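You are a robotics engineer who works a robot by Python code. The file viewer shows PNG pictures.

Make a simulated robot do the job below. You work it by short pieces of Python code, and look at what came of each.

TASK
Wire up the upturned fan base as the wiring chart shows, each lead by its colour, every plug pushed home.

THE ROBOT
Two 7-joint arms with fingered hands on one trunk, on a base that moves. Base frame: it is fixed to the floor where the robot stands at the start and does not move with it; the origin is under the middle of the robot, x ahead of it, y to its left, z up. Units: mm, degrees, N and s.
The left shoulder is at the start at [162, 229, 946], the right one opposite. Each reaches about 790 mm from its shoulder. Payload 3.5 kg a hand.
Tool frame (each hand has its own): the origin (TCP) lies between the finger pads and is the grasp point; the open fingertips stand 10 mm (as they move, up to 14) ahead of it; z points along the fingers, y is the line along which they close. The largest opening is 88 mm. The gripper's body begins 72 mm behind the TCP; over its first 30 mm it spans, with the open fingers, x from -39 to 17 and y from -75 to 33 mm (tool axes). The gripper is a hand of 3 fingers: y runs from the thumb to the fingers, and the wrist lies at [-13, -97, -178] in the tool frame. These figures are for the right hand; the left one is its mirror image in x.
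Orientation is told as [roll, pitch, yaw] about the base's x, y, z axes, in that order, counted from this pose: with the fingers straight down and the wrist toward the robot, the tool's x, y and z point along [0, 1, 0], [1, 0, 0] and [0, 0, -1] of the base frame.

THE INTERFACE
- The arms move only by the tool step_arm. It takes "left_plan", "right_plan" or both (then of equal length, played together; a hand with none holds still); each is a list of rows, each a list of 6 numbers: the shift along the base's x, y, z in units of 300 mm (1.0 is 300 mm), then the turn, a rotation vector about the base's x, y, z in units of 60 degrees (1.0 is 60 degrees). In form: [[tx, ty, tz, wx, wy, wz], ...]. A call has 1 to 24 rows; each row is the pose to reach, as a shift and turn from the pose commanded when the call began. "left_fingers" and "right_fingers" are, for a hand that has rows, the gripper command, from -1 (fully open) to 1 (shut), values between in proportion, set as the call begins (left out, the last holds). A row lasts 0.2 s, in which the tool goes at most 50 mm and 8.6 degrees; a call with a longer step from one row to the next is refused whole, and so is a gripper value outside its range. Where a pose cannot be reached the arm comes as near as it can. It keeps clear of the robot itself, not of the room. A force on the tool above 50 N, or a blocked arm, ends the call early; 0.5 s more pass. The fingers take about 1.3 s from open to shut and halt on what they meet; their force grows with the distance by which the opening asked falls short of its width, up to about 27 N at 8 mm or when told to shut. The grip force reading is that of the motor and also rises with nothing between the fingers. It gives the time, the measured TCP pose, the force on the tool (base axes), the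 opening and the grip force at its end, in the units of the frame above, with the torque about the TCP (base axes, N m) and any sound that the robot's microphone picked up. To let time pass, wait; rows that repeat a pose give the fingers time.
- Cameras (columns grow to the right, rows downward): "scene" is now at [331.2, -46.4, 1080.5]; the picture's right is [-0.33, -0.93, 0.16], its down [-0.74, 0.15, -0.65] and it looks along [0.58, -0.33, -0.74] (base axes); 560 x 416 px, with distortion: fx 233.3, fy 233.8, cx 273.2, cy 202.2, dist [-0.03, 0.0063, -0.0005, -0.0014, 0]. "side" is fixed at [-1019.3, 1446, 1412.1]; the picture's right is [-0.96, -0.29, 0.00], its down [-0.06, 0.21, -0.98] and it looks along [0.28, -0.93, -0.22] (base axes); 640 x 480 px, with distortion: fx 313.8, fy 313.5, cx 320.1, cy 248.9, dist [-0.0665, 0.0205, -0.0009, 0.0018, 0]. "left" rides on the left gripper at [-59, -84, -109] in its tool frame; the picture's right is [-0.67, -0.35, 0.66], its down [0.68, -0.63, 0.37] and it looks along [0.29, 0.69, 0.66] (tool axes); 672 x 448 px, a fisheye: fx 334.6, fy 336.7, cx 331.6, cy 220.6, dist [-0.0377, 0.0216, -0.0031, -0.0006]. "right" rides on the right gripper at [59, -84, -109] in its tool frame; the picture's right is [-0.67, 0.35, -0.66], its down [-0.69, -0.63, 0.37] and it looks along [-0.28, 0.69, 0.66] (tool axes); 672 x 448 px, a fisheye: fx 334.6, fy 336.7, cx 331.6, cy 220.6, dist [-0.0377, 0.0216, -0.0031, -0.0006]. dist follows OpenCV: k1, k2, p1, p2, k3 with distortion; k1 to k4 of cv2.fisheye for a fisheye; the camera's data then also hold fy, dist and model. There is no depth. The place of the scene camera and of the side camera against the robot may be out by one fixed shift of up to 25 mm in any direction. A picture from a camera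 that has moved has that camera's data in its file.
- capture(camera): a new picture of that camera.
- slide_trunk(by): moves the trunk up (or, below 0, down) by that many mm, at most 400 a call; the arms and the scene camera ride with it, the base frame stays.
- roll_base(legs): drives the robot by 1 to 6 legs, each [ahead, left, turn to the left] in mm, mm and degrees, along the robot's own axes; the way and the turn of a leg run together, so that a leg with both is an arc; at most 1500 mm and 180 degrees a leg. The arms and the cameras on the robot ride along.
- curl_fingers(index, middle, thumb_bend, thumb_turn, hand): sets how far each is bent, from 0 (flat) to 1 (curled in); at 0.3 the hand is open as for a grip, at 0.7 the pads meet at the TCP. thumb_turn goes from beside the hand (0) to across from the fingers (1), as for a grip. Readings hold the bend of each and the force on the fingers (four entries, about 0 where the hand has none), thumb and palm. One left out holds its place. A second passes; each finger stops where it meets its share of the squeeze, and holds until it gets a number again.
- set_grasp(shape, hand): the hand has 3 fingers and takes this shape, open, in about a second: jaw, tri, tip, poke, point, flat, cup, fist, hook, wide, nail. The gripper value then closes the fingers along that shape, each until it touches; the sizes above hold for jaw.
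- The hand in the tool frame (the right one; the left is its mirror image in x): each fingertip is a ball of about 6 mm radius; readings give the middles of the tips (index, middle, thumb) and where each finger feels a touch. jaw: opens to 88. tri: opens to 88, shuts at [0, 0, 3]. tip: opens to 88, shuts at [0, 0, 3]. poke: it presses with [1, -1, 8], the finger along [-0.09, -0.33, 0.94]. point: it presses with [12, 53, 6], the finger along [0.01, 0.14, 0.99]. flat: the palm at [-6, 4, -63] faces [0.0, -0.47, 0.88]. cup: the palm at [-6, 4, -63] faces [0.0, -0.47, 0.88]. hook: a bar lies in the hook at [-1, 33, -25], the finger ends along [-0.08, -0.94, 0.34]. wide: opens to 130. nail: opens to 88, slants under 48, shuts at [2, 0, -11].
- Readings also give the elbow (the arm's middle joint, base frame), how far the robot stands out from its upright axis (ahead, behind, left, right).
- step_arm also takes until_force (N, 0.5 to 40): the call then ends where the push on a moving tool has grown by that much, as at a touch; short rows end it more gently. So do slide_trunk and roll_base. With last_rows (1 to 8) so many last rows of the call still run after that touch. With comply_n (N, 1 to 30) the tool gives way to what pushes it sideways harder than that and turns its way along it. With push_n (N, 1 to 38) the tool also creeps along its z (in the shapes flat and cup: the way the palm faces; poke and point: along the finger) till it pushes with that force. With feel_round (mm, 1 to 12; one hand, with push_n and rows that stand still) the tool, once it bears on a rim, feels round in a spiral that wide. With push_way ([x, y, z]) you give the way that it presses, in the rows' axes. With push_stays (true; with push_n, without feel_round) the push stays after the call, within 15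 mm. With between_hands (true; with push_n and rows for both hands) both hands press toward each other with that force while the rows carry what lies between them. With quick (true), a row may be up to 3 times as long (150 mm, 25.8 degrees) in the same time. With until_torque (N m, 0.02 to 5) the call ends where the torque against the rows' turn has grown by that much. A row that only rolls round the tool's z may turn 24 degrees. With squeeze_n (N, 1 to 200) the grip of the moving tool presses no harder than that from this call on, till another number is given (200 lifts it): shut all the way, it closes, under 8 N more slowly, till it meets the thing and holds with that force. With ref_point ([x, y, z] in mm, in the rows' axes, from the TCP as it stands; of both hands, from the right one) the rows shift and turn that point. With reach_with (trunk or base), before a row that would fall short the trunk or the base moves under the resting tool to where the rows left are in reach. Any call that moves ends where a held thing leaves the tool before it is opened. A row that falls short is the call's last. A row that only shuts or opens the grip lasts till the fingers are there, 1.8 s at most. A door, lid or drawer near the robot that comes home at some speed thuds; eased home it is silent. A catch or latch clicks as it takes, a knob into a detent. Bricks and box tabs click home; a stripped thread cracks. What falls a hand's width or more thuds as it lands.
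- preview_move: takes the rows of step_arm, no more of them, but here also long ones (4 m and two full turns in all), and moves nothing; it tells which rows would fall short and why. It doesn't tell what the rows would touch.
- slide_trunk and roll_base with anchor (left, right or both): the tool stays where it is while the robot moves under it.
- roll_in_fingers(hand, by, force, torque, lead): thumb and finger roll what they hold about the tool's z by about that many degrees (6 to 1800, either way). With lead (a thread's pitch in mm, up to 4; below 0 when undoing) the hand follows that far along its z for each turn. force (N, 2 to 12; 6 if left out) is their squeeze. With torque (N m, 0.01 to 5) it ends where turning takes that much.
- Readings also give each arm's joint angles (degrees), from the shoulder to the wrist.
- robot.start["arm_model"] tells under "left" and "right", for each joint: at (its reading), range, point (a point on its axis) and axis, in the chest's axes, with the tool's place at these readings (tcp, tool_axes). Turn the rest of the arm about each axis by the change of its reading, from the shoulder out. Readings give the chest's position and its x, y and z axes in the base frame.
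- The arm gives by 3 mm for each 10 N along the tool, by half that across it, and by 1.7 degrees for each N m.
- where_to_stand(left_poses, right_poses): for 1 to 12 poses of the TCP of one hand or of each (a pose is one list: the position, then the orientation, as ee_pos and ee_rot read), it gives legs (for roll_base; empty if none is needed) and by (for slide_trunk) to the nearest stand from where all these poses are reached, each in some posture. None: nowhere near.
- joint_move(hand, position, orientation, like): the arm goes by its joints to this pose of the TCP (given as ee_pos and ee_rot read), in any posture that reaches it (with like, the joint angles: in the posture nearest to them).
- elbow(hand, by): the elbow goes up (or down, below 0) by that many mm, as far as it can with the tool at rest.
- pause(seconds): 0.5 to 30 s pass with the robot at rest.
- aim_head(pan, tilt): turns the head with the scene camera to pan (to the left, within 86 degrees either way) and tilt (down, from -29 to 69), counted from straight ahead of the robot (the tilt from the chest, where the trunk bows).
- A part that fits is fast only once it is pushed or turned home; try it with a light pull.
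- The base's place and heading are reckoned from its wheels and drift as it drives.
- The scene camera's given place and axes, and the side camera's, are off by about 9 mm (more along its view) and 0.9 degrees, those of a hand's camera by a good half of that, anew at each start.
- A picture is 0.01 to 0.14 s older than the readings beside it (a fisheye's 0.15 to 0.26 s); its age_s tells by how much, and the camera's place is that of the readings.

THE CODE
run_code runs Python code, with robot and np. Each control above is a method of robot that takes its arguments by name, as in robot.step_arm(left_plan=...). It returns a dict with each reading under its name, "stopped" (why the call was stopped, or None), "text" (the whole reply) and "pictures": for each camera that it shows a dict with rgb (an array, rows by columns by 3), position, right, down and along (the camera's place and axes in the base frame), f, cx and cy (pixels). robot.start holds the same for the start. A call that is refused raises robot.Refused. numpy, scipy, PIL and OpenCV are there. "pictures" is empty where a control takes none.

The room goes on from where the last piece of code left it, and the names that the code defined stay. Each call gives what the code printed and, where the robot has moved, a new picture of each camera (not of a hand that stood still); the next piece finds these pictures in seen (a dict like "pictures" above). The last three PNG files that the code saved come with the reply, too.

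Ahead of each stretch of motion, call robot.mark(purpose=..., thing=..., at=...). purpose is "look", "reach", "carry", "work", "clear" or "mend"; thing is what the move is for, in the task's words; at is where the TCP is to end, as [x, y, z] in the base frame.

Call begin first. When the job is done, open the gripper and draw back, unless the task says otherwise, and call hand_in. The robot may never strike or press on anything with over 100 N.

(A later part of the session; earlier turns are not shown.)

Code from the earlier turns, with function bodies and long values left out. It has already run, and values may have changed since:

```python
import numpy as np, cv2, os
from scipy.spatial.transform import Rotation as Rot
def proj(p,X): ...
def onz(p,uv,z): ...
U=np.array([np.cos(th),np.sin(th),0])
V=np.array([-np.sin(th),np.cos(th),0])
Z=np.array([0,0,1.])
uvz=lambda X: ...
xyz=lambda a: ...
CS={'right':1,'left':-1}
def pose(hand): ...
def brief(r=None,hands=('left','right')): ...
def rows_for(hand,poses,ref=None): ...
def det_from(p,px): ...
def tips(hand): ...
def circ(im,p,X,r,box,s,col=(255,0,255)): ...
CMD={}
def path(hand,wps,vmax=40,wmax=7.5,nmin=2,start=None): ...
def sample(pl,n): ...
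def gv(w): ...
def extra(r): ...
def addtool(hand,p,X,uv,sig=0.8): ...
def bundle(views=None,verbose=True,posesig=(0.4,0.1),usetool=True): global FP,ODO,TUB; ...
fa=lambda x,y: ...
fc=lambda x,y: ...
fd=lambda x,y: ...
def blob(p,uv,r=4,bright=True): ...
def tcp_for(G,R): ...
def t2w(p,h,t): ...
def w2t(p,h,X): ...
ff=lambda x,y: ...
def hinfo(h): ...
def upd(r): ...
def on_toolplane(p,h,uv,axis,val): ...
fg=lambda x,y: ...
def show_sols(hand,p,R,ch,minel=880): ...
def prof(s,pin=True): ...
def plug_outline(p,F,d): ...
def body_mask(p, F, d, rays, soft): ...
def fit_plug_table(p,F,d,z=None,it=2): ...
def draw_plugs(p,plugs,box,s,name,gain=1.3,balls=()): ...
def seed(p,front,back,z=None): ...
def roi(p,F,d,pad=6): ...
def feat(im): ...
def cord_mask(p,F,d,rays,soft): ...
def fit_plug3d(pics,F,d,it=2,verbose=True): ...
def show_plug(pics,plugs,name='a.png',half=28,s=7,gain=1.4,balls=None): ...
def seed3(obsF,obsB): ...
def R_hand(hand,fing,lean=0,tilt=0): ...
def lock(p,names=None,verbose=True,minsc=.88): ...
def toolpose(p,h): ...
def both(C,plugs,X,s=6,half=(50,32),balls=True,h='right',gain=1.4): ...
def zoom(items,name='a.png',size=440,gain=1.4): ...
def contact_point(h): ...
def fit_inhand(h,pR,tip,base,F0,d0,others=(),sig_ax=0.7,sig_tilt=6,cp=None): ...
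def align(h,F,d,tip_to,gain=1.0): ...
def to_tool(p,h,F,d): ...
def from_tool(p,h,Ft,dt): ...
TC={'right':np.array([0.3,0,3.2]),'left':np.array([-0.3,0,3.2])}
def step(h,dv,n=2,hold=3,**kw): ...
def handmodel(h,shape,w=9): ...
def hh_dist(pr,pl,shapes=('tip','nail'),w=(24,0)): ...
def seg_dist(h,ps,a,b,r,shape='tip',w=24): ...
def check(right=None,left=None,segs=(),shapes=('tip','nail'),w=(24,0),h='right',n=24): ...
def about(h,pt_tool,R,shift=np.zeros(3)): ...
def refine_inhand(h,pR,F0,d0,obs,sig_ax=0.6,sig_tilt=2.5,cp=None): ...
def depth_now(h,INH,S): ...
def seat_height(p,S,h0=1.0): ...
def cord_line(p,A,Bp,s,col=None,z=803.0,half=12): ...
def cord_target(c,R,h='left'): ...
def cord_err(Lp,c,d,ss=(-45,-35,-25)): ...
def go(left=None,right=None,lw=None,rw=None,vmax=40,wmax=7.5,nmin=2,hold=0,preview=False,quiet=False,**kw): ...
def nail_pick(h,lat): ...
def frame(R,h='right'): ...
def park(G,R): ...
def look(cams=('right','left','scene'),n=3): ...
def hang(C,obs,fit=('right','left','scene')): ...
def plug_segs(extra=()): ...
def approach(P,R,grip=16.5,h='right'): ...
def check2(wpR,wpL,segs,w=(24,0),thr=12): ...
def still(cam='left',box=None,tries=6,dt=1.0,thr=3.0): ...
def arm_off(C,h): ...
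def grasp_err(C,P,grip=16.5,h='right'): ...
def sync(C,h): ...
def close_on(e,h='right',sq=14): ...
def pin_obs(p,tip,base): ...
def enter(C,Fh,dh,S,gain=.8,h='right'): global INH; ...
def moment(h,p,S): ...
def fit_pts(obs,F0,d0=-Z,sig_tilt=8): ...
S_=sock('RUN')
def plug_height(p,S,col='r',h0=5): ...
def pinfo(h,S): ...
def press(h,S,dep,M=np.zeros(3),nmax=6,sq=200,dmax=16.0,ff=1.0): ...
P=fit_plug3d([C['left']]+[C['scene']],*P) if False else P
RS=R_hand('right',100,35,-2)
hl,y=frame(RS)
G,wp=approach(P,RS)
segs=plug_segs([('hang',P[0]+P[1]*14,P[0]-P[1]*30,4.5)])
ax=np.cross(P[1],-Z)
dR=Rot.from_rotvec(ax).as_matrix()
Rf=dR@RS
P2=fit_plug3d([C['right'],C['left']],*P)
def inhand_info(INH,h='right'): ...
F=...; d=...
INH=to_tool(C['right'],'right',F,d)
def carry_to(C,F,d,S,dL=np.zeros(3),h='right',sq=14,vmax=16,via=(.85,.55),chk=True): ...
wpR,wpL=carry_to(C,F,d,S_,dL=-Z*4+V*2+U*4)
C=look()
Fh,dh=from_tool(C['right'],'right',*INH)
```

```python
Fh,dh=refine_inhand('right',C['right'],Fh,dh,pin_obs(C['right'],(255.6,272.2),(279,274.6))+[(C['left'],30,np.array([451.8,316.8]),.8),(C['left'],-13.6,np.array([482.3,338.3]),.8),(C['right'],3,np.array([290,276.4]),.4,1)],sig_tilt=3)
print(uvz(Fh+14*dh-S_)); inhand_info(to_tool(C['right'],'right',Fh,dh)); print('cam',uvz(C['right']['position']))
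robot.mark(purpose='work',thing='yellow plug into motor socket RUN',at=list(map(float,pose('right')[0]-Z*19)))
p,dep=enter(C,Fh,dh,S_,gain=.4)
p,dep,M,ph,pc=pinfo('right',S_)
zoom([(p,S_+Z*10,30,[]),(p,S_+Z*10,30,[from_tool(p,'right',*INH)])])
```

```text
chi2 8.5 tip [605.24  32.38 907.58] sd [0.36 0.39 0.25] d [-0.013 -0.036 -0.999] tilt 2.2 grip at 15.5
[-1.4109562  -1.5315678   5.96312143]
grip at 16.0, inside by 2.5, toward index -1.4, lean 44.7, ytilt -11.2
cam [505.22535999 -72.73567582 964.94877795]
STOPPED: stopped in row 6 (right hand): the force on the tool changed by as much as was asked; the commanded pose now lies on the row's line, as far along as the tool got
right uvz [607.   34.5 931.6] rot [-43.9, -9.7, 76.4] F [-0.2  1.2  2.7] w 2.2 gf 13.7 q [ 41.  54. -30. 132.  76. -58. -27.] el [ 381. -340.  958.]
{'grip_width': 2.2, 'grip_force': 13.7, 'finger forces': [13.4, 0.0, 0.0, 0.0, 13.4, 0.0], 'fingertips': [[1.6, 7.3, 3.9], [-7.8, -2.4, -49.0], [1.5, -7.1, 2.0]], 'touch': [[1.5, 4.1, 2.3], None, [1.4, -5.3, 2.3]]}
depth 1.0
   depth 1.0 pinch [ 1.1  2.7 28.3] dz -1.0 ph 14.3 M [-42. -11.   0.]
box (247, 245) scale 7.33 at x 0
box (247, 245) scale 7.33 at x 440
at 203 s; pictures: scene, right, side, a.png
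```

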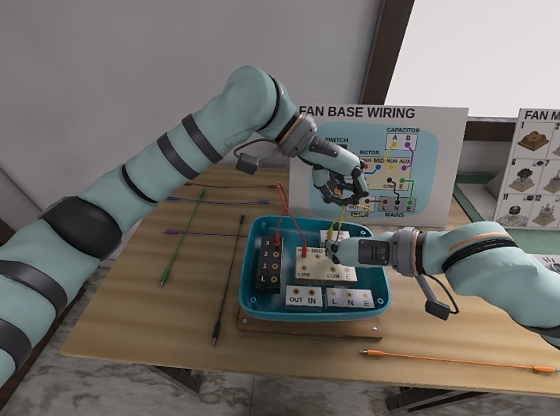

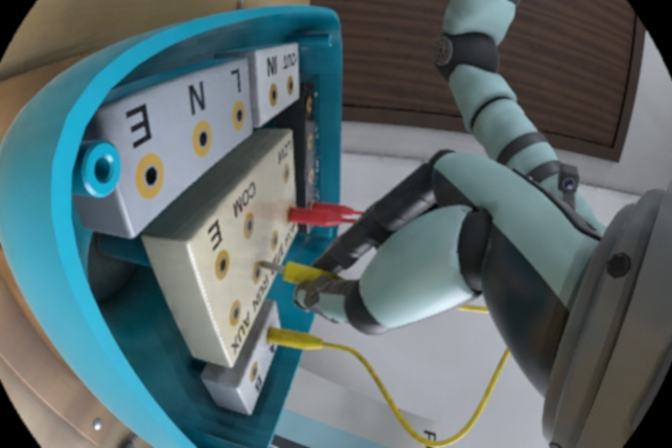

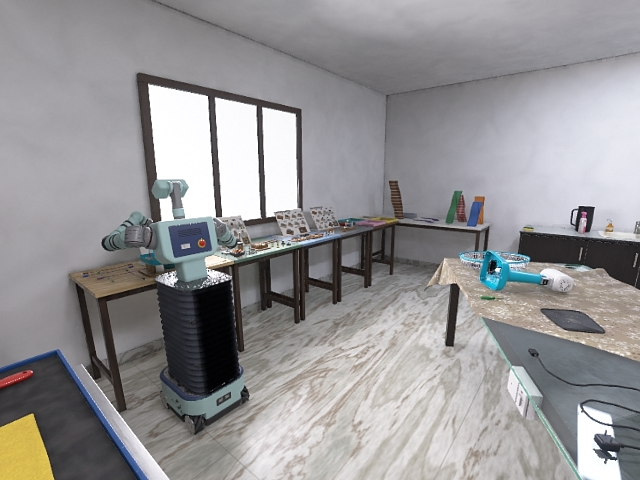

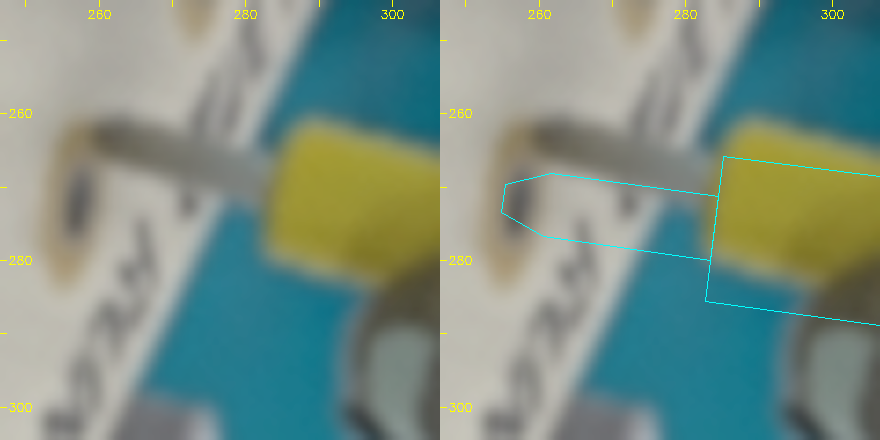

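```python
C=look()
Fh,dh=from_tool(C['right'],'right',*INH)
zoom([(C['right'],S_+Z*12,26,[]),(C['left'],S_+Z*18,24,[(Fh,dh)]),(C['scene'],S_+Z*12,14,[(Fh,dh)])])
print(uvz(onz(C['right'],(258.5,262.7),S_[2])-S_))
```

```text
lock right 6 rms 0.13 [ 1.34  0.35 -0.37 -0.05  0.12  0.02]
lock left 11 rms 0.06 [ 0.03  0.37 -0.31 -0.09  0.01 -0.04]
lock scene 11 rms 0.09 [ 0.75  0.52 -0.13 -0.06  0.06 -0.06]
box (255, 250) scale 8.46 at x 0
box (450, 310) scale 9.17 at x 440
box (317, 239) scale 15.71 at x 880
[-3.19897578  3.05780049  0.        ]
at 203 s; pictures: a.png
```

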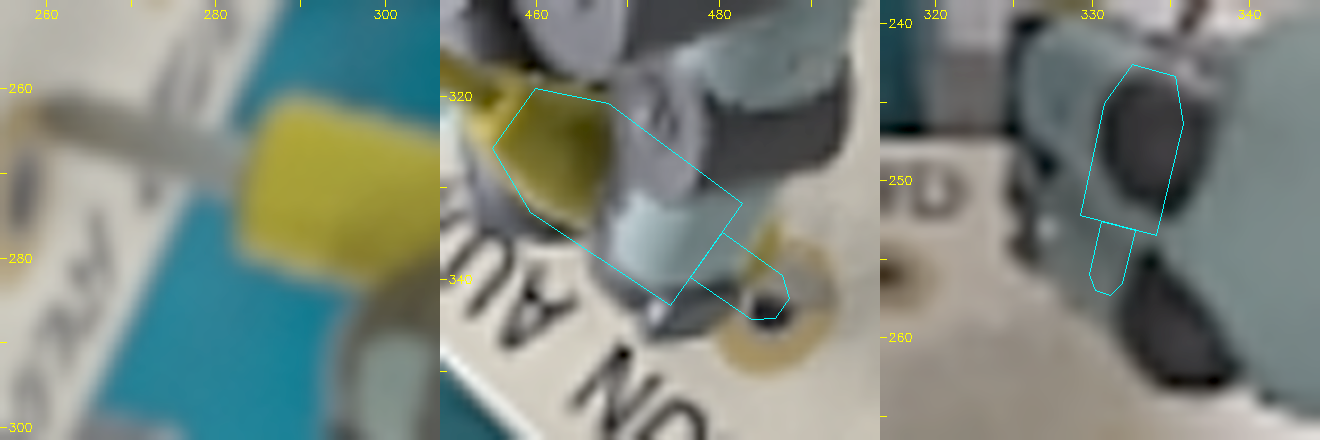

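```python
F,d=refine_inhand('right',C['right'],Fh,dh,pin_obs(C['right'],(258.5,262.7),(281,268.3))+[(C['left'],30,np.array([455,321.3]),.8),(C['left'],-13.3,np.array([491,342]),.8),(C['right'],3,np.array([292,272.3]),.4,1)],sig_tilt=10,sig_ax=1.5)
print(uvz(F+14*d-S_)); inhand_info(to_tool(C['right'],'right',F,d))
zoom([(C['right'],S_+Z*12,36,[(F,d)]),(C['left'],S_+Z*18,24,[(F,d)])],size=600)
```

```text
chi2 13.9 tip [603.7   37.48 901.16] sd [0.37 0.43 0.28] d [-0.087  0.08  -0.993] tilt 6.8 grip at 14.9
[-2.94264234  3.57034561 -0.45350342]
grip at 15.7, inside by 2.8, toward index -1.0, lean 48.2, ytilt -4.3
box (245, 240) scale 8.33 at x 0
box (450, 310) scale 12.5 at x 600
at 203 s; pictures: a.png
```

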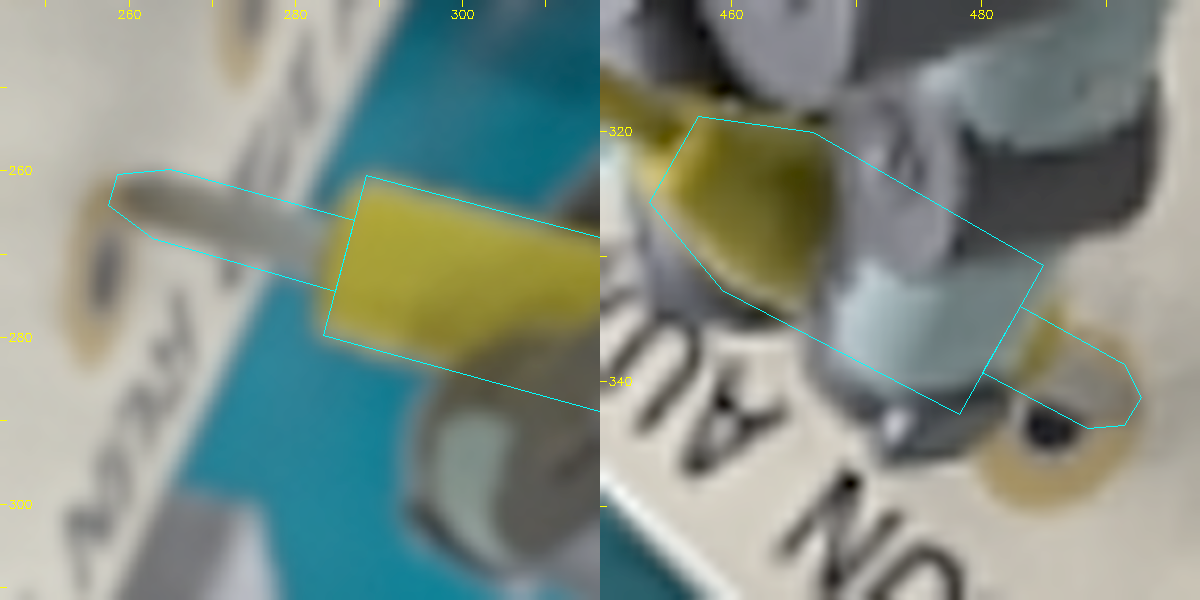

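```python
def align2(h,F,d,tip_to,dt=-Z,gain=1.0):
    p0,R0=CMD.get(h) or pose(h); dt=dt/np.linalg.norm(dt); ax=np.cross(d,dt); ang=np.arcsin(np.linalg.norm(ax))*gain
    dR=Rot.from_rotvec(ax/max(np.linalg.norm(ax),1e-9)*ang).as_matrix(); tip=F+14*d
    return tip_to+dR@(p0-tip),dR@R0
INH=to_tool(C['right'],'right',F,d); sync(C,'right'); p0,R0=CMD['right']; hl,y=frame(R0)
pt,Rt=align2('right',F,d,S_+Z*2.2,-Z+hl*0.07)
robot.mark(purpose='mend',thing='yellow plug that missed socket RUN',at=list(map(float,pt)))
go(right=[(p0+Z*2.8+(pt-p0)*.15,R0),(pt,Rt)],vmax=4,wmax=3,hold=2); hinfo('right')
C=look()
Fh,dh=from_tool(C['right'],'right',*INH); print(uvz(Fh+14*dh-S_),uvz(dh))
zoom([(C['right'],S_+Z*10,24,[]),(C['right'],S_+Z*10,24,[(Fh,dh)]),(C['left'],S_+Z*16,24,[(Fh,dh)])])
```

```text
right uvz [609.8  34.6 933.9] rot [-44.2, -4.4, 76.8] F [1.  0.2 0.5] w 3.0 gf 14.1 q [ 45.  54. -32. 132.  76. -63. -24.] el [ 397. -336.  970.]
{'grip_width': 3.0, 'grip_force': 14.1, 'finger forces': [13.9, 0.0, 0.1, 0.0, 13.9, 0.0], 'fingertips': [[1.6, 7.3, 3.9], [-7.8, -2.4, -49.0], [2.5, -8.3, 2.5]], 'touch': [[1.4, 3.8, 2.5], None, [2.9, -3.4, 2.4]]}
lock right 12 rms 0.15 [ 0.34 -0.78 -0.8  -0.05  0.02 -0.03]
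lock left 11 rms 0.06 [ 0.06 -0.2  -0.38 -0.09  0.01 -0.03]
lock scene 11 rms 0.08 [ 0.74  0.55 -0.08 -0.06  0.07 -0.04]
[-0.42991985  0.6938759   1.1568321 ] [-0.06856731 -0.00745534 -0.99761864]
box (250, 244) scale 9.17 at x 0
box (250, 244) scale 9.17 at x 440
box (452, 312) scale 9.17 at x 880
at 205 s; pictures: scene, right, side, a.png
```

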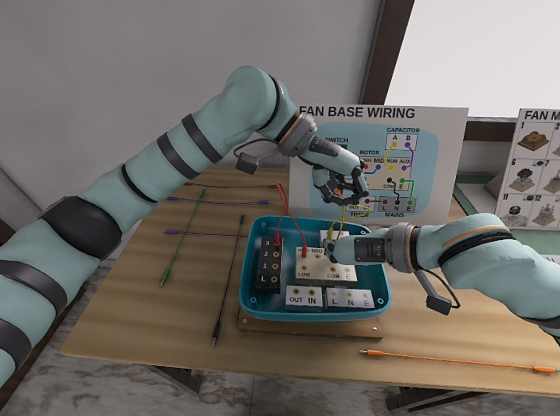

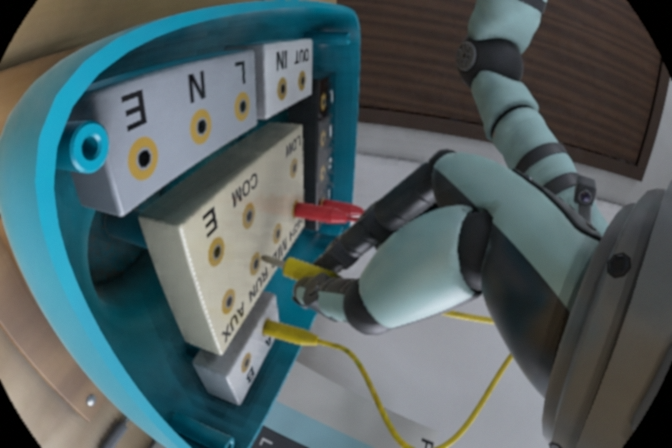

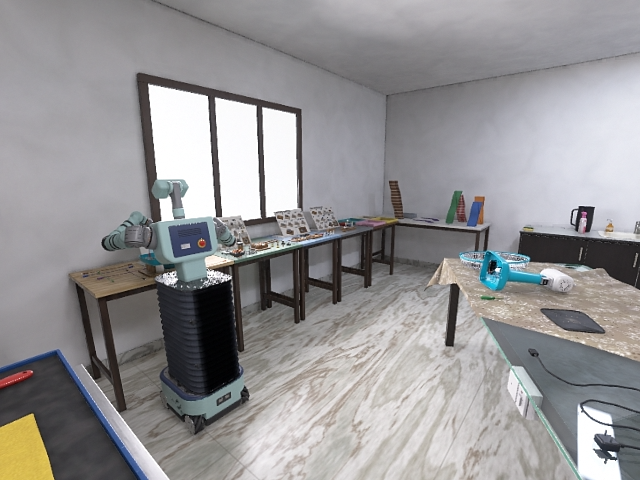

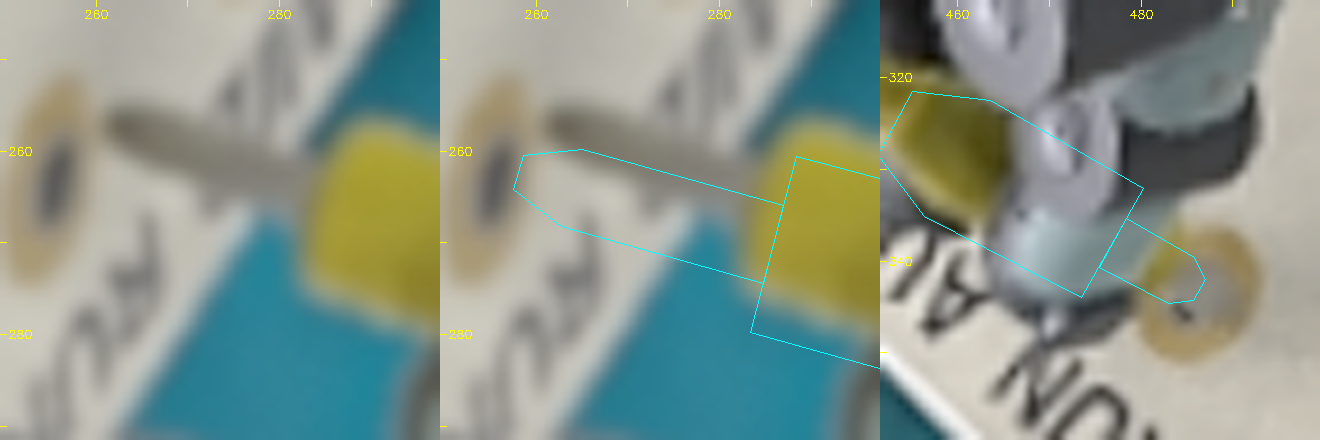

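```python
F,d=refine_inhand('right',C['right'],Fh,dh,pin_obs(C['right'],(261,257),(281,264))+[(C['left'],30,np.array([451.5,321]),1.2),(C['left'],-13.3,np.array([487.8,342.3]),.8),(C['right'],3,np.array([291,268.3]),.4,1)],sig_tilt=10,sig_ax=1.5)
print(uvz(F+14*d-S_)); inhand_info(to_tool(C['right'],'right',F,d))
zoom([(C['right'],S_+Z*14,60,[(F,d)]),(C['left'],S_+Z*28,50,[(F,d)])],size=700)
```

```text
chi2 18.7 tip [604.52  36.86 903.21] sd [0.37 0.42 0.3 ] d [-0.099  0.076 -0.992] tilt 7.2 grip at 14.1
[-2.12527252  2.95375247  1.5999866 ]
grip at 15.4, inside by 3.6, toward index -1.1, lean 49.1, ytilt 0.8
box (222, 209) scale 5.83 at x 0
box (417, 280) scale 7.0 at x 700
at 205 s; pictures: a.png
```

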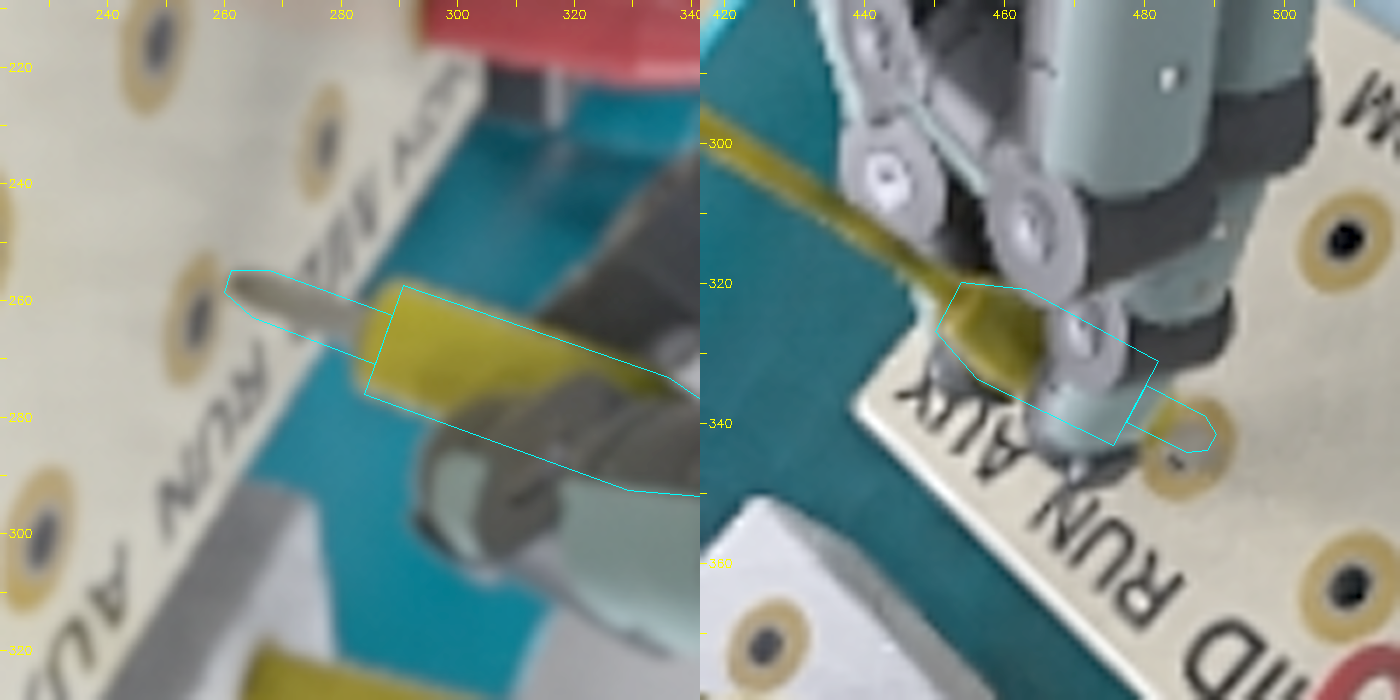

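```python
F,d=fit_pts([(C['right'],-13.6,(261,257),.5),(C['right'],-3,(281,264),.35,1),(C['right'],3,(291,268.3),.4,1),(C['right'],0,(287,266.6),1.),(C['left'],30,(451,320.5),1.0),(C['left'],-13.3,(487.8,342.3),.8)],F,d,sig_tilt=10)
print(uvz(F+14*d-S_)); INH=to_tool(C['right'],'right',F,d); inhand_info(INH)
sync(C,'right'); p0,R0=CMD['right']; hl,y=frame(R0)
pt,Rt=align2('right',F,d,S_+Z*3.5,-Z+hl*0.10)
go(right=[(p0+Z*3,R0),(pt+Z*.5,Rt),(pt,Rt)],vmax=3,wmax=3,hold=2,squeeze_n=7); hinfo('right')
C=look()
Fh,dh=from_tool(C['right'],'right',*INH); print(uvz(Fh+14*dh-S_),uvz(dh))
zoom([(C['right'],S_+Z*10,24,[]),(C['right'],S_+Z*10,24,[(Fh,dh)]),(C['left'],S_+Z*18,26,[(Fh,dh)])])
```

```text
chi2 5.3 F [605.4  35.2 917.2] d [-0.079  0.104 -0.991]
[-2.39322936  2.74182819  1.72298467]
grip at 15.2, inside by 4.7, toward index -1.9, lean 47.7, ytilt 2.1
right uvz [612.7  35.3 935.4] rot [-42.0, 2.2, 77.3] F [-1.3  0.7  0.5] w 1.9 gf 5.0 q [ 52.  55. -36. 131.  79. -71. -19.] el [ 420. -331.  990.]
{'grip_width': 1.9, 'grip_force': 5.0, 'finger forces': [4.6, 0.1, 0.0, 0.0, 4.5, 0.0], 'fingertips': [[1.6, 7.3, 3.9], [-6.7, -2.2, -47.1], [0.5, -10.2, 3.0]], 'touch': [[1.4, 2.7, 2.6], None, [1.0, -5.7, 3.1]]}
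lock right 12 rms 0.10 [ 0.8  -0.44 -1.64  0.08  0.07 -0.04]
lock left 12 rms 0.07 [-0.03 -0.23 -0.39 -0.06  0.01 -0.04]
lock scene 11 rms 0.08 [ 0.7   0.58  0.09 -0.06  0.07 -0.03]
[ 0.58680265 -0.70032705  4.08954189] [-0.0944805  -0.01992146 -0.99532737]
box (247, 234) scale 9.17 at x 0
box (247, 234) scale 9.17 at x 440
box (448, 309) scale 8.46 at x 880
at 207 s; pictures: scene, right, side, a.png
```

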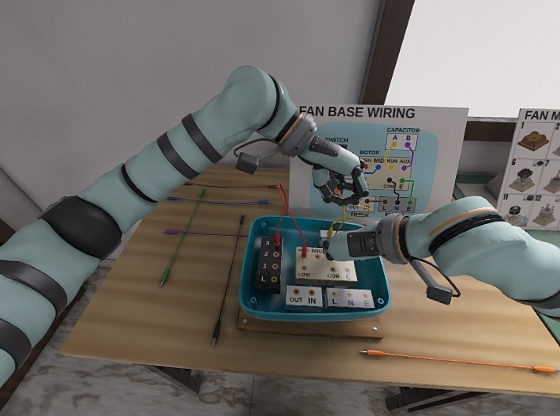

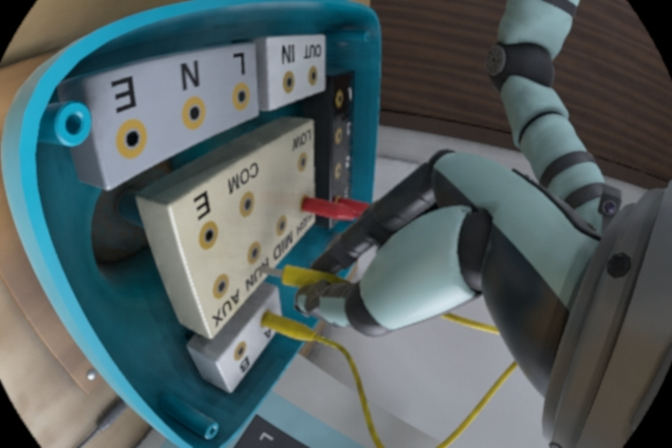

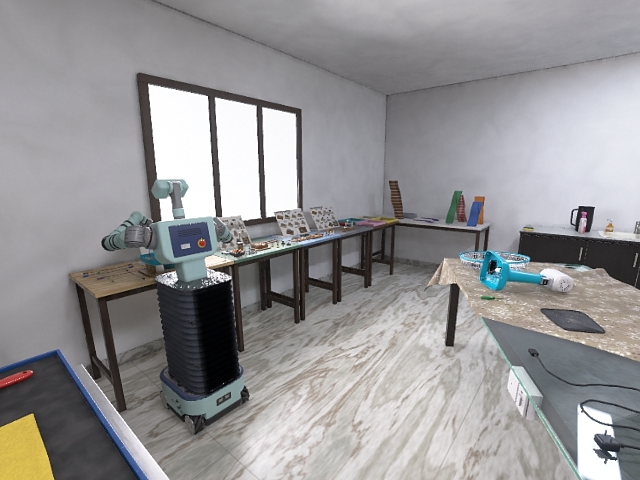

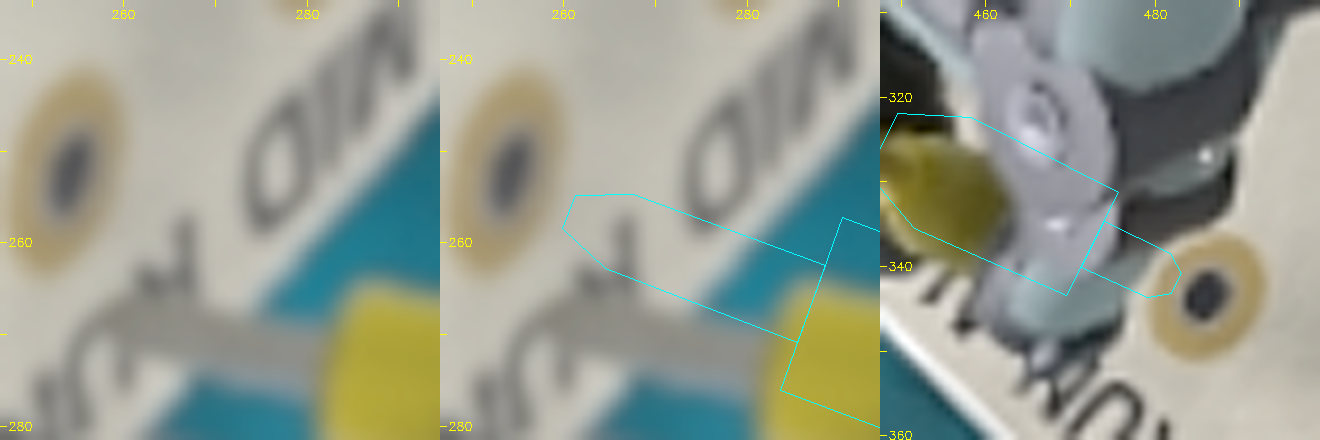

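```python
zoom([(C['right'],np.array([280,272]),30,[]),(C['left'],np.array([462,336]),26,[])],size=600)
```

```text
box (250, 242) scale 10.0 at x 0
box (436, 310) scale 11.54 at x 600
at 207 s; pictures: a.png
```

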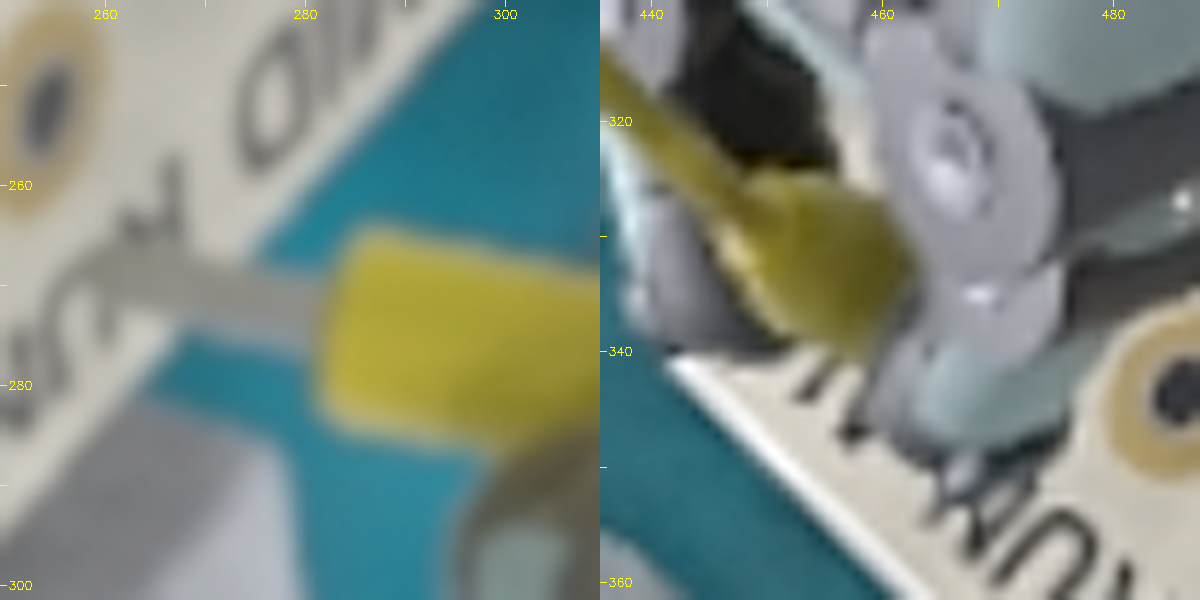

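```python
F,d=refine_inhand('right',C['right'],Fh,dh,pin_obs(C['right'],(257.5,268.5),(279,272.7))+[(C['left'],30,np.array([449,329]),.8),(C['right'],3,np.array([291,275.4]),.4,1)],sig_tilt=12,sig_ax=1.0)
print(uvz(F+14*d-S_)); INH=to_tool(C['right'],'right',F,d); inhand_info(INH)
sync(C,'right'); p0,R0=CMD['right']; hl,y=frame(R0)
pt,Rt=align2('right',F,d,S_+Z*3.2,-Z,gain=.8)
go(right=[(pt,Rt)],vmax=3,wmax=3,hold=3); hinfo('right')
C=look()
Fh,dh=from_tool(C['right'],'right',*INH); print(uvz(Fh+14*dh-S_),uvz(dh))
zoom([(C['right'],S_+Z*10,24,[]),(C['right'],S_+Z*10,24,[(Fh,dh)]),(C['left'],S_+Z*18,26,[(Fh,dh)])])
```

```text
chi2 7.9 tip [612.41  30.54 904.7 ] sd [1.17 1.22 0.88] d [-0.005 -0.131 -0.991] tilt 7.5 grip at 15.3
[ 5.76749052 -3.36482455  3.08931592]
grip at 16.1, inside by 2.0, toward index -1.7, lean 43.7, ytilt -5.1
right uvz [605.   34.2 935.6] rot [-43.4, -3.4, 77.4] F [-0.4  0.7 -0.6] w 4.3 gf 7.1 q [ 47.  55. -33. 132.  77. -64. -23.] el [ 402. -337.  979.]
{'grip_width': 4.3, 'grip_force': 7.1, 'finger forces': [7.1, 0.0, 0.1, 0.0, 6.8, 0.0], 'fingertips': [[1.4, 6.5, 2.9], [-6.3, -1.9, -49.4], [1.1, -10.3, 2.3]], 'touch': [[0.3, 3.2, 3.2], None, [0.9, -4.8, 2.3]]}
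lock right 12 rms 0.09 [ 0.11 -0.53 -1.48  0.13  0.02  0.04]
lock left 11 rms 0.06 [-0.02 -0.09 -0.48 -0.07  0.   -0.05]
lock scene 11 rms 0.08 [ 0.68  0.55 -0.11 -0.06  0.07 -0.03]
[-0.22341111  0.33637692  2.88360635] [ 1.53326073e-04 -2.64048646e-02 -9.99651319e-01]
box (246, 248) scale 9.17 at x 0
box (246, 248) scale 9.17 at x 440
box (448, 309) scale 8.46 at x 880
at 208 s; pictures: scene, right, side, a.png
```

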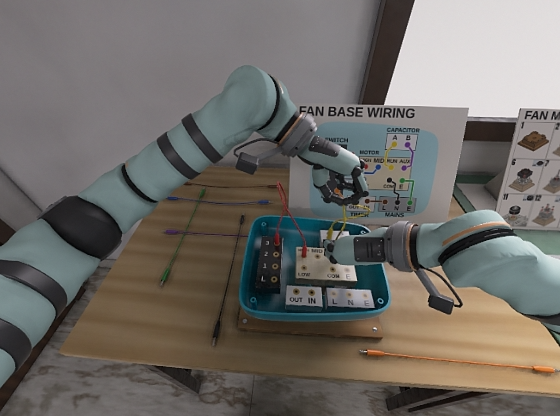

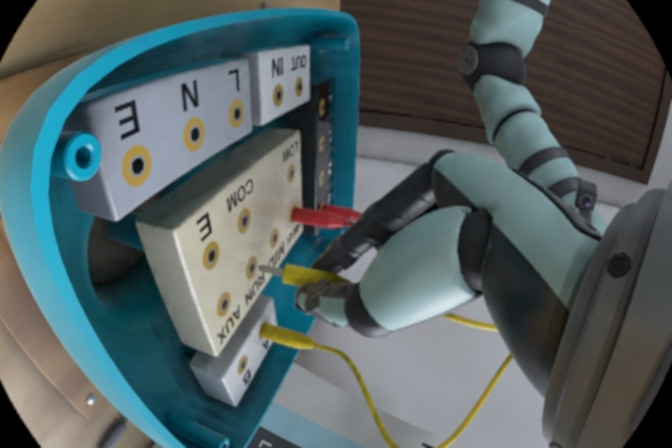

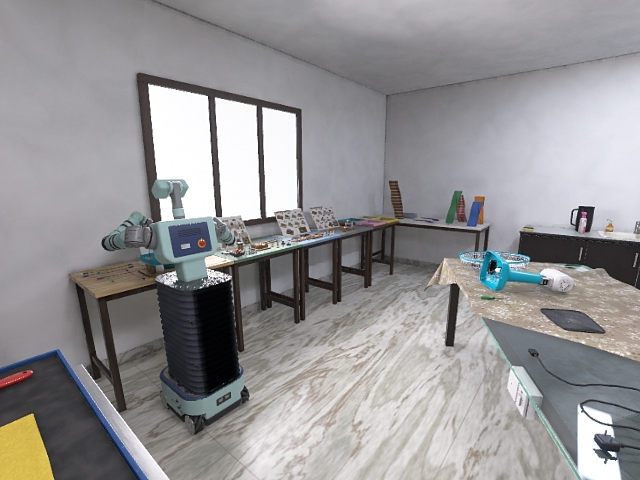

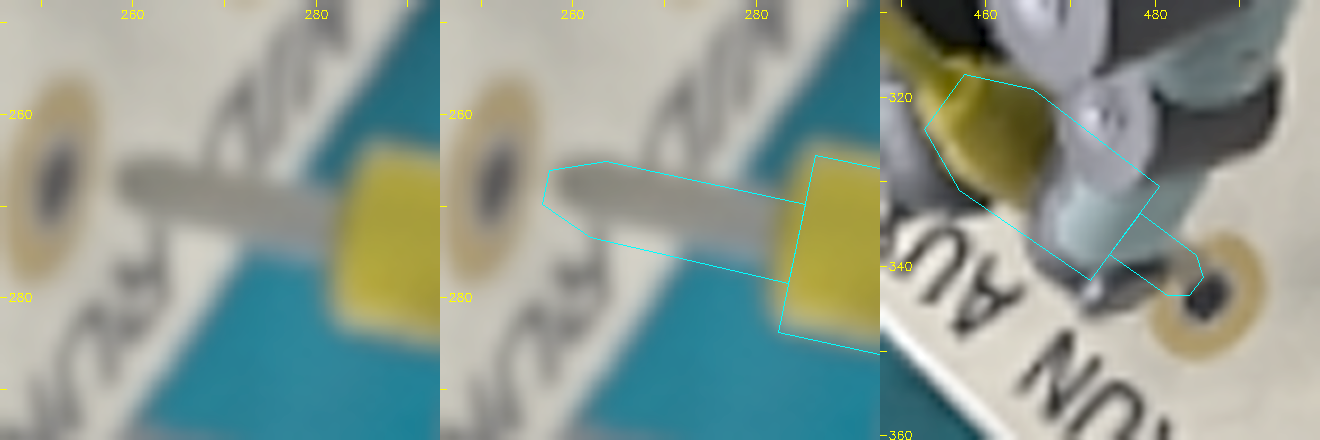

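```python
Fh,dh=refine_inhand('right',C['right'],Fh,dh,pin_obs(C['right'],(258.2,267.2),(279,272))+[(C['left'],30,np.array([455,319.5]),.8),(C['left'],-13.4,np.array([484.3,341.2]),.8),(C['right'],3,np.array([291,274.6]),.4,1)],sig_tilt=3)
print(uvz(Fh+14*dh-S_)); inhand_info(to_tool(C['right'],'right',Fh,dh))
def enter(C,Fh,dh,S,gain=.5,h='right',uf=5,**kw):
    global INH
    INH=to_tool(C[h],h,Fh,dh); sync(C,h); pt,Rt=align(h,Fh,dh,S,gain); z0=(Fh+14*dh-S)[2]
    zs=[min(z0,3.),min(z0,3.)-.7,0.5,-1.5,-3.5,-5.5,-7,-7]
    rows=rows_for(h,[(pt+Z*z,Rt) for z in zs],CMD[h])
    r=upd(robot.step_arm(**{h+'_plan':rows},until_force=uf,**kw)); CMD.pop(h,None); brief(r,[h]); hinfo(h)
    p,dep=depth_now(h,INH,S); print('depth',dep); return p,dep
robot.mark(purpose='work',thing='yellow plug into motor socket RUN',at=list(map(float,pose('right')[0]-Z*17)))
p,dep=enter(C,Fh,dh,S_,gain=.3)
p,dep,M,ph,pc=pinfo('right',S_)
zoom([(p,S_+Z*10,30,[]),(p,S_+Z*10,30,[from_tool(p,'right',*INH)])])
```

```text
chi2 4.2 tip [605.84  34.32 904.77] sd [0.35 0.38 0.27] d [-0.006 -0.022 -1.   ] tilt 1.3 grip at 15.4
[-0.80503054  0.41348449  3.15632871]
grip at 15.8, inside by 2.4, toward index -1.7, lean 44.0, ytilt -4.8
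STOPPED: stopped in row 7 (right hand): the force on the tool changed by as much as was asked; the commanded pose now lies on the row's line, as far along as the tool got
right uvz [606.9  34.2 930.8] rot [-43.4, -4.1, 77.3] F [0.5 0.6 2.4] w 4.1 gf 6.9 q [ 45.  55. -33. 132.  77. -63. -24.] el [ 398. -340.  972.]
{'grip_width': 4.1, 'grip_force': 6.9, 'finger forces': [7.0, 0.1, 0.1, 0.0, 7.0, 0.0], 'fingertips': [[1.4, 6.5, 2.9], [-6.3, -1.9, -49.4], [0.0, -8.7, 2.0]], 'touch': [[1.0, 4.5, 2.9], None, [1.2, -4.8, 1.4]]}
depth 1.9
   depth 1.9 pinch [ 1.4  1.7 28. ] dz 0.5 ph 14.1 M [31.  0.  0.]
box (250, 243) scale 7.33 at x 0
box (250, 243) scale 7.33 at x 440
at 210 s; pictures: scene, right, side, a.png
```

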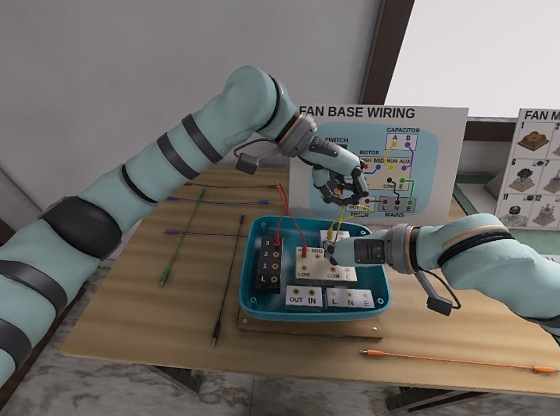

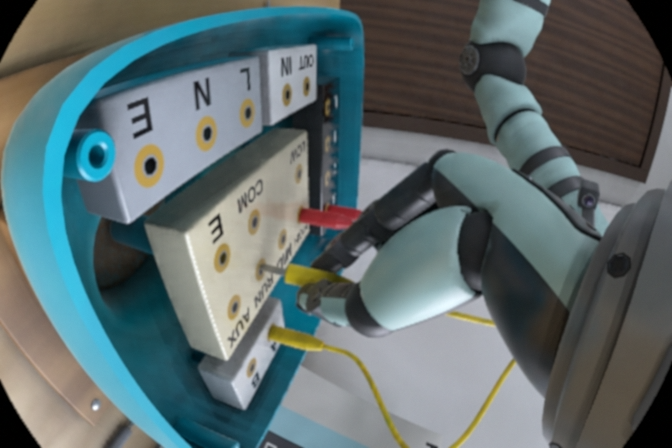

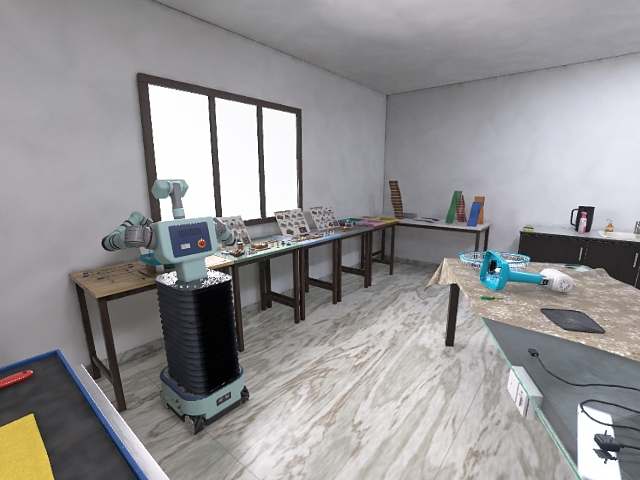

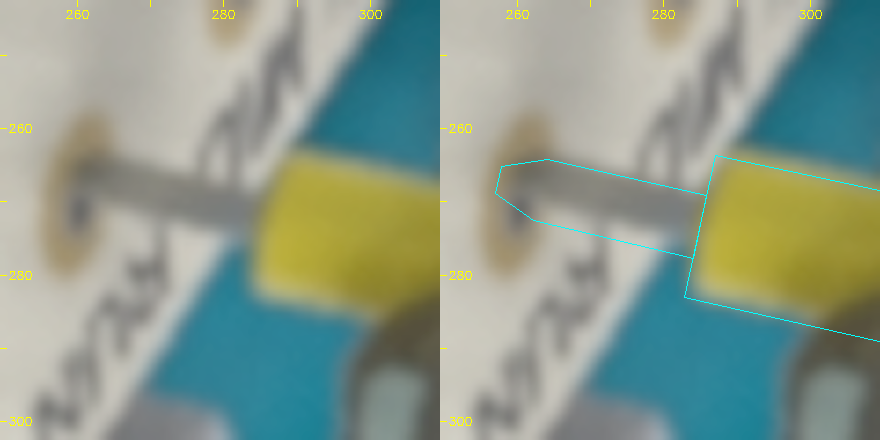

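```python
Cp=C; C=look()
Fm,dm=from_tool(C['right'],'right',*INH); print('model tip',uvz(Fm+14*dm-S_).round(2),uvz(dm).round(3))
print('tcp before',uvz(toolpose(Cp['right'],'right')[0]).round(2),'now',uvz(toolpose(C['right'],'right')[0]).round(2))
print(uvz(onz(C['right'],(260.5,266),S_[2])-S_))
zoom([(C['right'],np.array([268,268]),18,[]),(C['left'],S_+Z*4,14,[]),(C['left'],S_+Z*18,26,[(Fm,dm)])])
print(proj(C['right'],S_),proj(C['left'],S_))
```

```text
lock right 8 rms 0.10 [ 1.4  -0.63 -0.47  0.08  0.05  0.07]
lock left 11 rms 0.05 [ 0.15  0.11 -0.38 -0.09  0.01 -0.05]
lock scene 11 rms 0.09 [ 0.72  0.49 -0.2  -0.06  0.06 -0.06]
model tip [-0.32  0.54 -1.93] [-0.007 -0.013 -1.   ]
tcp before [606.17  36.54 937.06] now [606.68  36.36 931.99]
[-1.731093    0.20894069  0.        ]
box (250, 250) scale 12.22 at x 0
box (469, 327) scale 15.71 at x 440
box (448, 309) scale 8.46 at x 880
[260.72468363 269.14992956] [485.85546083 343.30055109]
at 210 s; pictures: a.png
```

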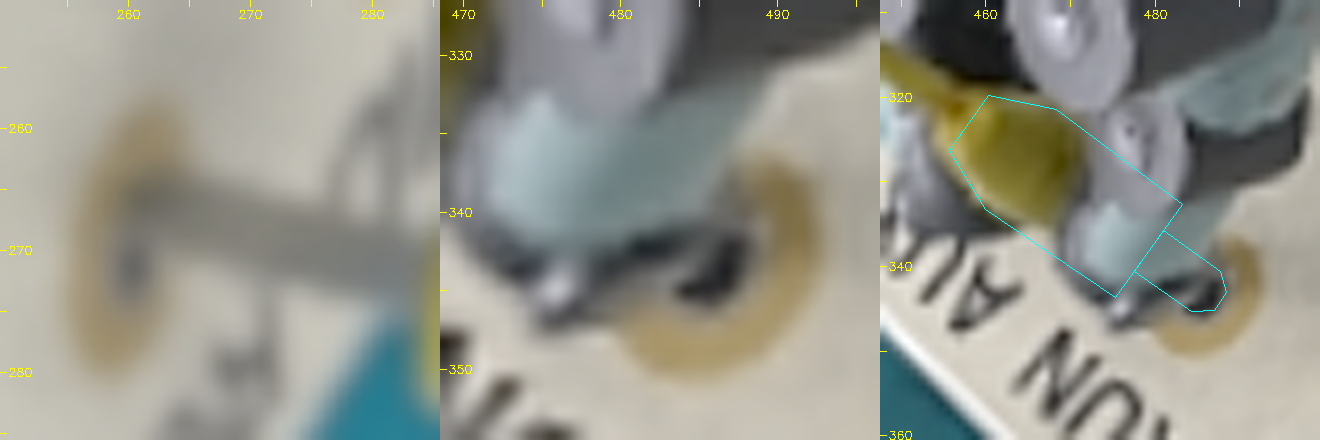

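```python
pR,RR=pose('right'); pL,RLc=CMD.get('left') or pose('left')
back=Fm-dm*30
def pinchL(p,R): return p+R@np.array([-2,0,-11.])
print('now',np.linalg.norm(pinchL(pL,RLc)-back),'free',np.linalg.norm(pinchL(xyz([627.4,44.4,1074.9]),RLc)-(P[0]-P[1]*30)))
for dv in ((0,0,-20),(8,6,-22),(14,8,-26),(20,10,-30),(10,20,-28)):
    p2=pL+U*dv[0]+V*dv[1]+Z*dv[2]
    print(dv,'dist now %.0f seated %.0f'%(np.linalg.norm(pinchL(p2,RLc)-back),np.linalg.norm(pinchL(p2,RLc)-(S_+Z*30))),hh_dist((pR+Z*3,RR),(p2,RLc),('tip','nail'),(9,0)))
```

```text
now 92.03352138831414 free 89.35057271430635
(0, 0, -20) dist now 72 seated 84 (np.float64(31.8), 'palm', 'ix1')
(8, 6, -22) dist now 73 seated 84 (np.float64(38.2), 'palm', 'ix1')
(14, 8, -26) dist now 72 seated 83 (np.float64(42.1), 'palm', 'ix1')
(20, 10, -30) dist now 71 seated 82 (np.float64(46.2), 'palm', 'ix1')
(10, 20, -28) dist now 71 seated 82 (np.float64(37.5), 'palm', 'ix1')
at 210 s; pictures: none, as the robot has not moved
```

```python
robot.mark(purpose='mend',thing='taut yellow cord',at=list(map(float,pL-Z*27)))
sync(C,'right'); p0,R0=CMD['right']
go(right=[(p0+Z*4.3+U*.3-V*.5,R0)],left=[(pL-Z*27+U*3,RLc)],vmax=9,hold=3); hinfo('right')
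C=look()
Fh,dh=from_tool(C['right'],'right',*INH); print(uvz(Fh+14*dh-S_),uvz(dh))
zoom([(C['right'],S_+Z*10,24,[]),(C['right'],S_+Z*10,24,[(Fh,dh)]),(C['left'],S_+Z*18,28,[(Fh,dh)])])
```

```text
left uvz [624.8  30.3 997.9] rot [0.3, -19.0, -129.3] F [0.4 0.5 0.9] w 0.0 gf 13.8 q [ 79.  27. -41.  83. 130. -86. -19.] el [ 515.  388. 1036.]
right uvz [608.7  33.1 933.7] rot [-43.4, -4.0, 77.3] F [ 1.  -0.2 -0.5] w 4.6 gf 4.5 q [ 46.  55. -33. 132.  77. -63. -24.] el [ 395. -341.  976.]
{'grip_width': 4.6, 'grip_force': 4.5, 'finger forces': [3.9, 0.0, 0.0, 0.0, 3.9, 0.0], 'fingertips': [[1.3, 7.7, 4.1], [-7.4, -2.2, -46.3], [1.4, -10.6, 2.0]], 'touch': [[2.0, 4.4, 2.9], None, [2.1, -5.3, 2.4]]}
lock right 12 rms 0.12 [ 0.87 -0.61 -0.32  0.13  0.08  0.03]
lock left 9 rms 0.08 [-0.23 -0.68 -0.45  0.03  0.11 -0.01]
lock scene 10 rms 0.06 [ 0.75  0.66 -0.01 -0.06  0.07 -0.04]
[ 0.24765273 -0.75291743  1.25390138] [-0.00757533 -0.01358086 -0.99987908]
box (250, 245) scale 9.17 at x 0
box (250, 245) scale 9.17 at x 440
box (430, 288) scale 7.86 at x 880
at 212 s; pictures: scene, left, side, a.png
```

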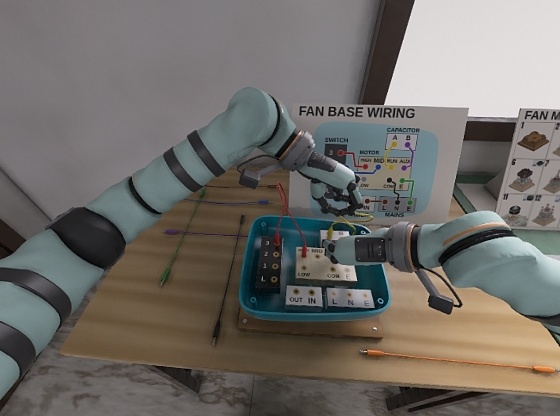

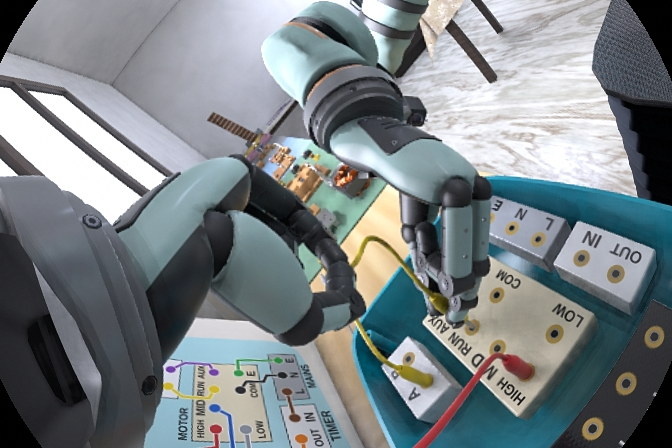

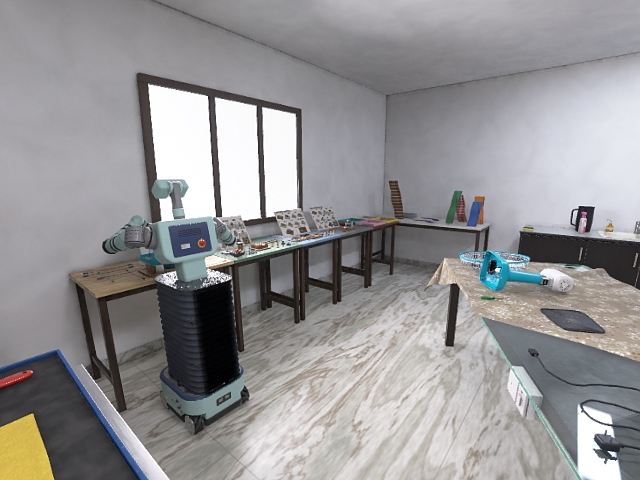

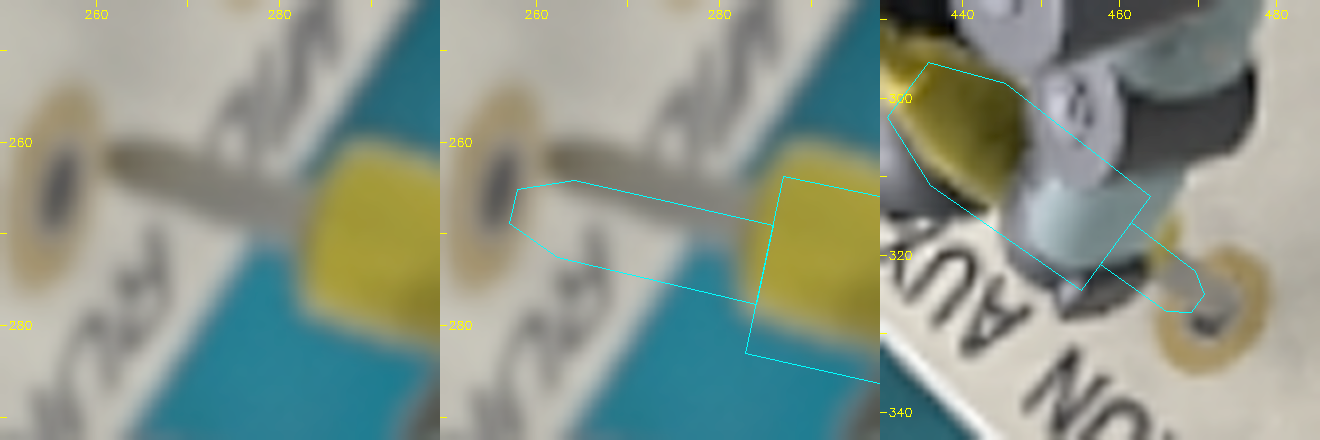

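```python
F,d=fit_pts([(C['right'],-13.6,(260.8,261.6),.5),(C['right'],-3,(281,267.6),.35,1),(C['right'],3,(291,270.8),.4,1),(C['right'],0,(286.3,269.3),1.),(C['left'],30,(432,297.5),1.2),(C['left'],-13.3,(472.7,324.6),.8)],Fh,dh,sig_tilt=10)
print(uvz(F+14*d-S_)); inhand_info(to_tool(C['right'],'right',F,d))
zoom([(C['right'],S_+Z*14,40,[(F,d)]),(C['left'],S_+Z*20,36,[(F,d)])],size=700)
```

```text
chi2 0.8 F [605.5  34.5 917.4] d [-0.044  0.051 -0.998]
[-1.77223307  1.35111037  1.81176044]
grip at 15.3, inside by 3.3, toward index -1.3, lean 45.4, ytilt -0.7
box (242, 231) scale 8.75 at x 0
box (420, 279) scale 9.72 at x 700
at 212 s; pictures: a.png
```

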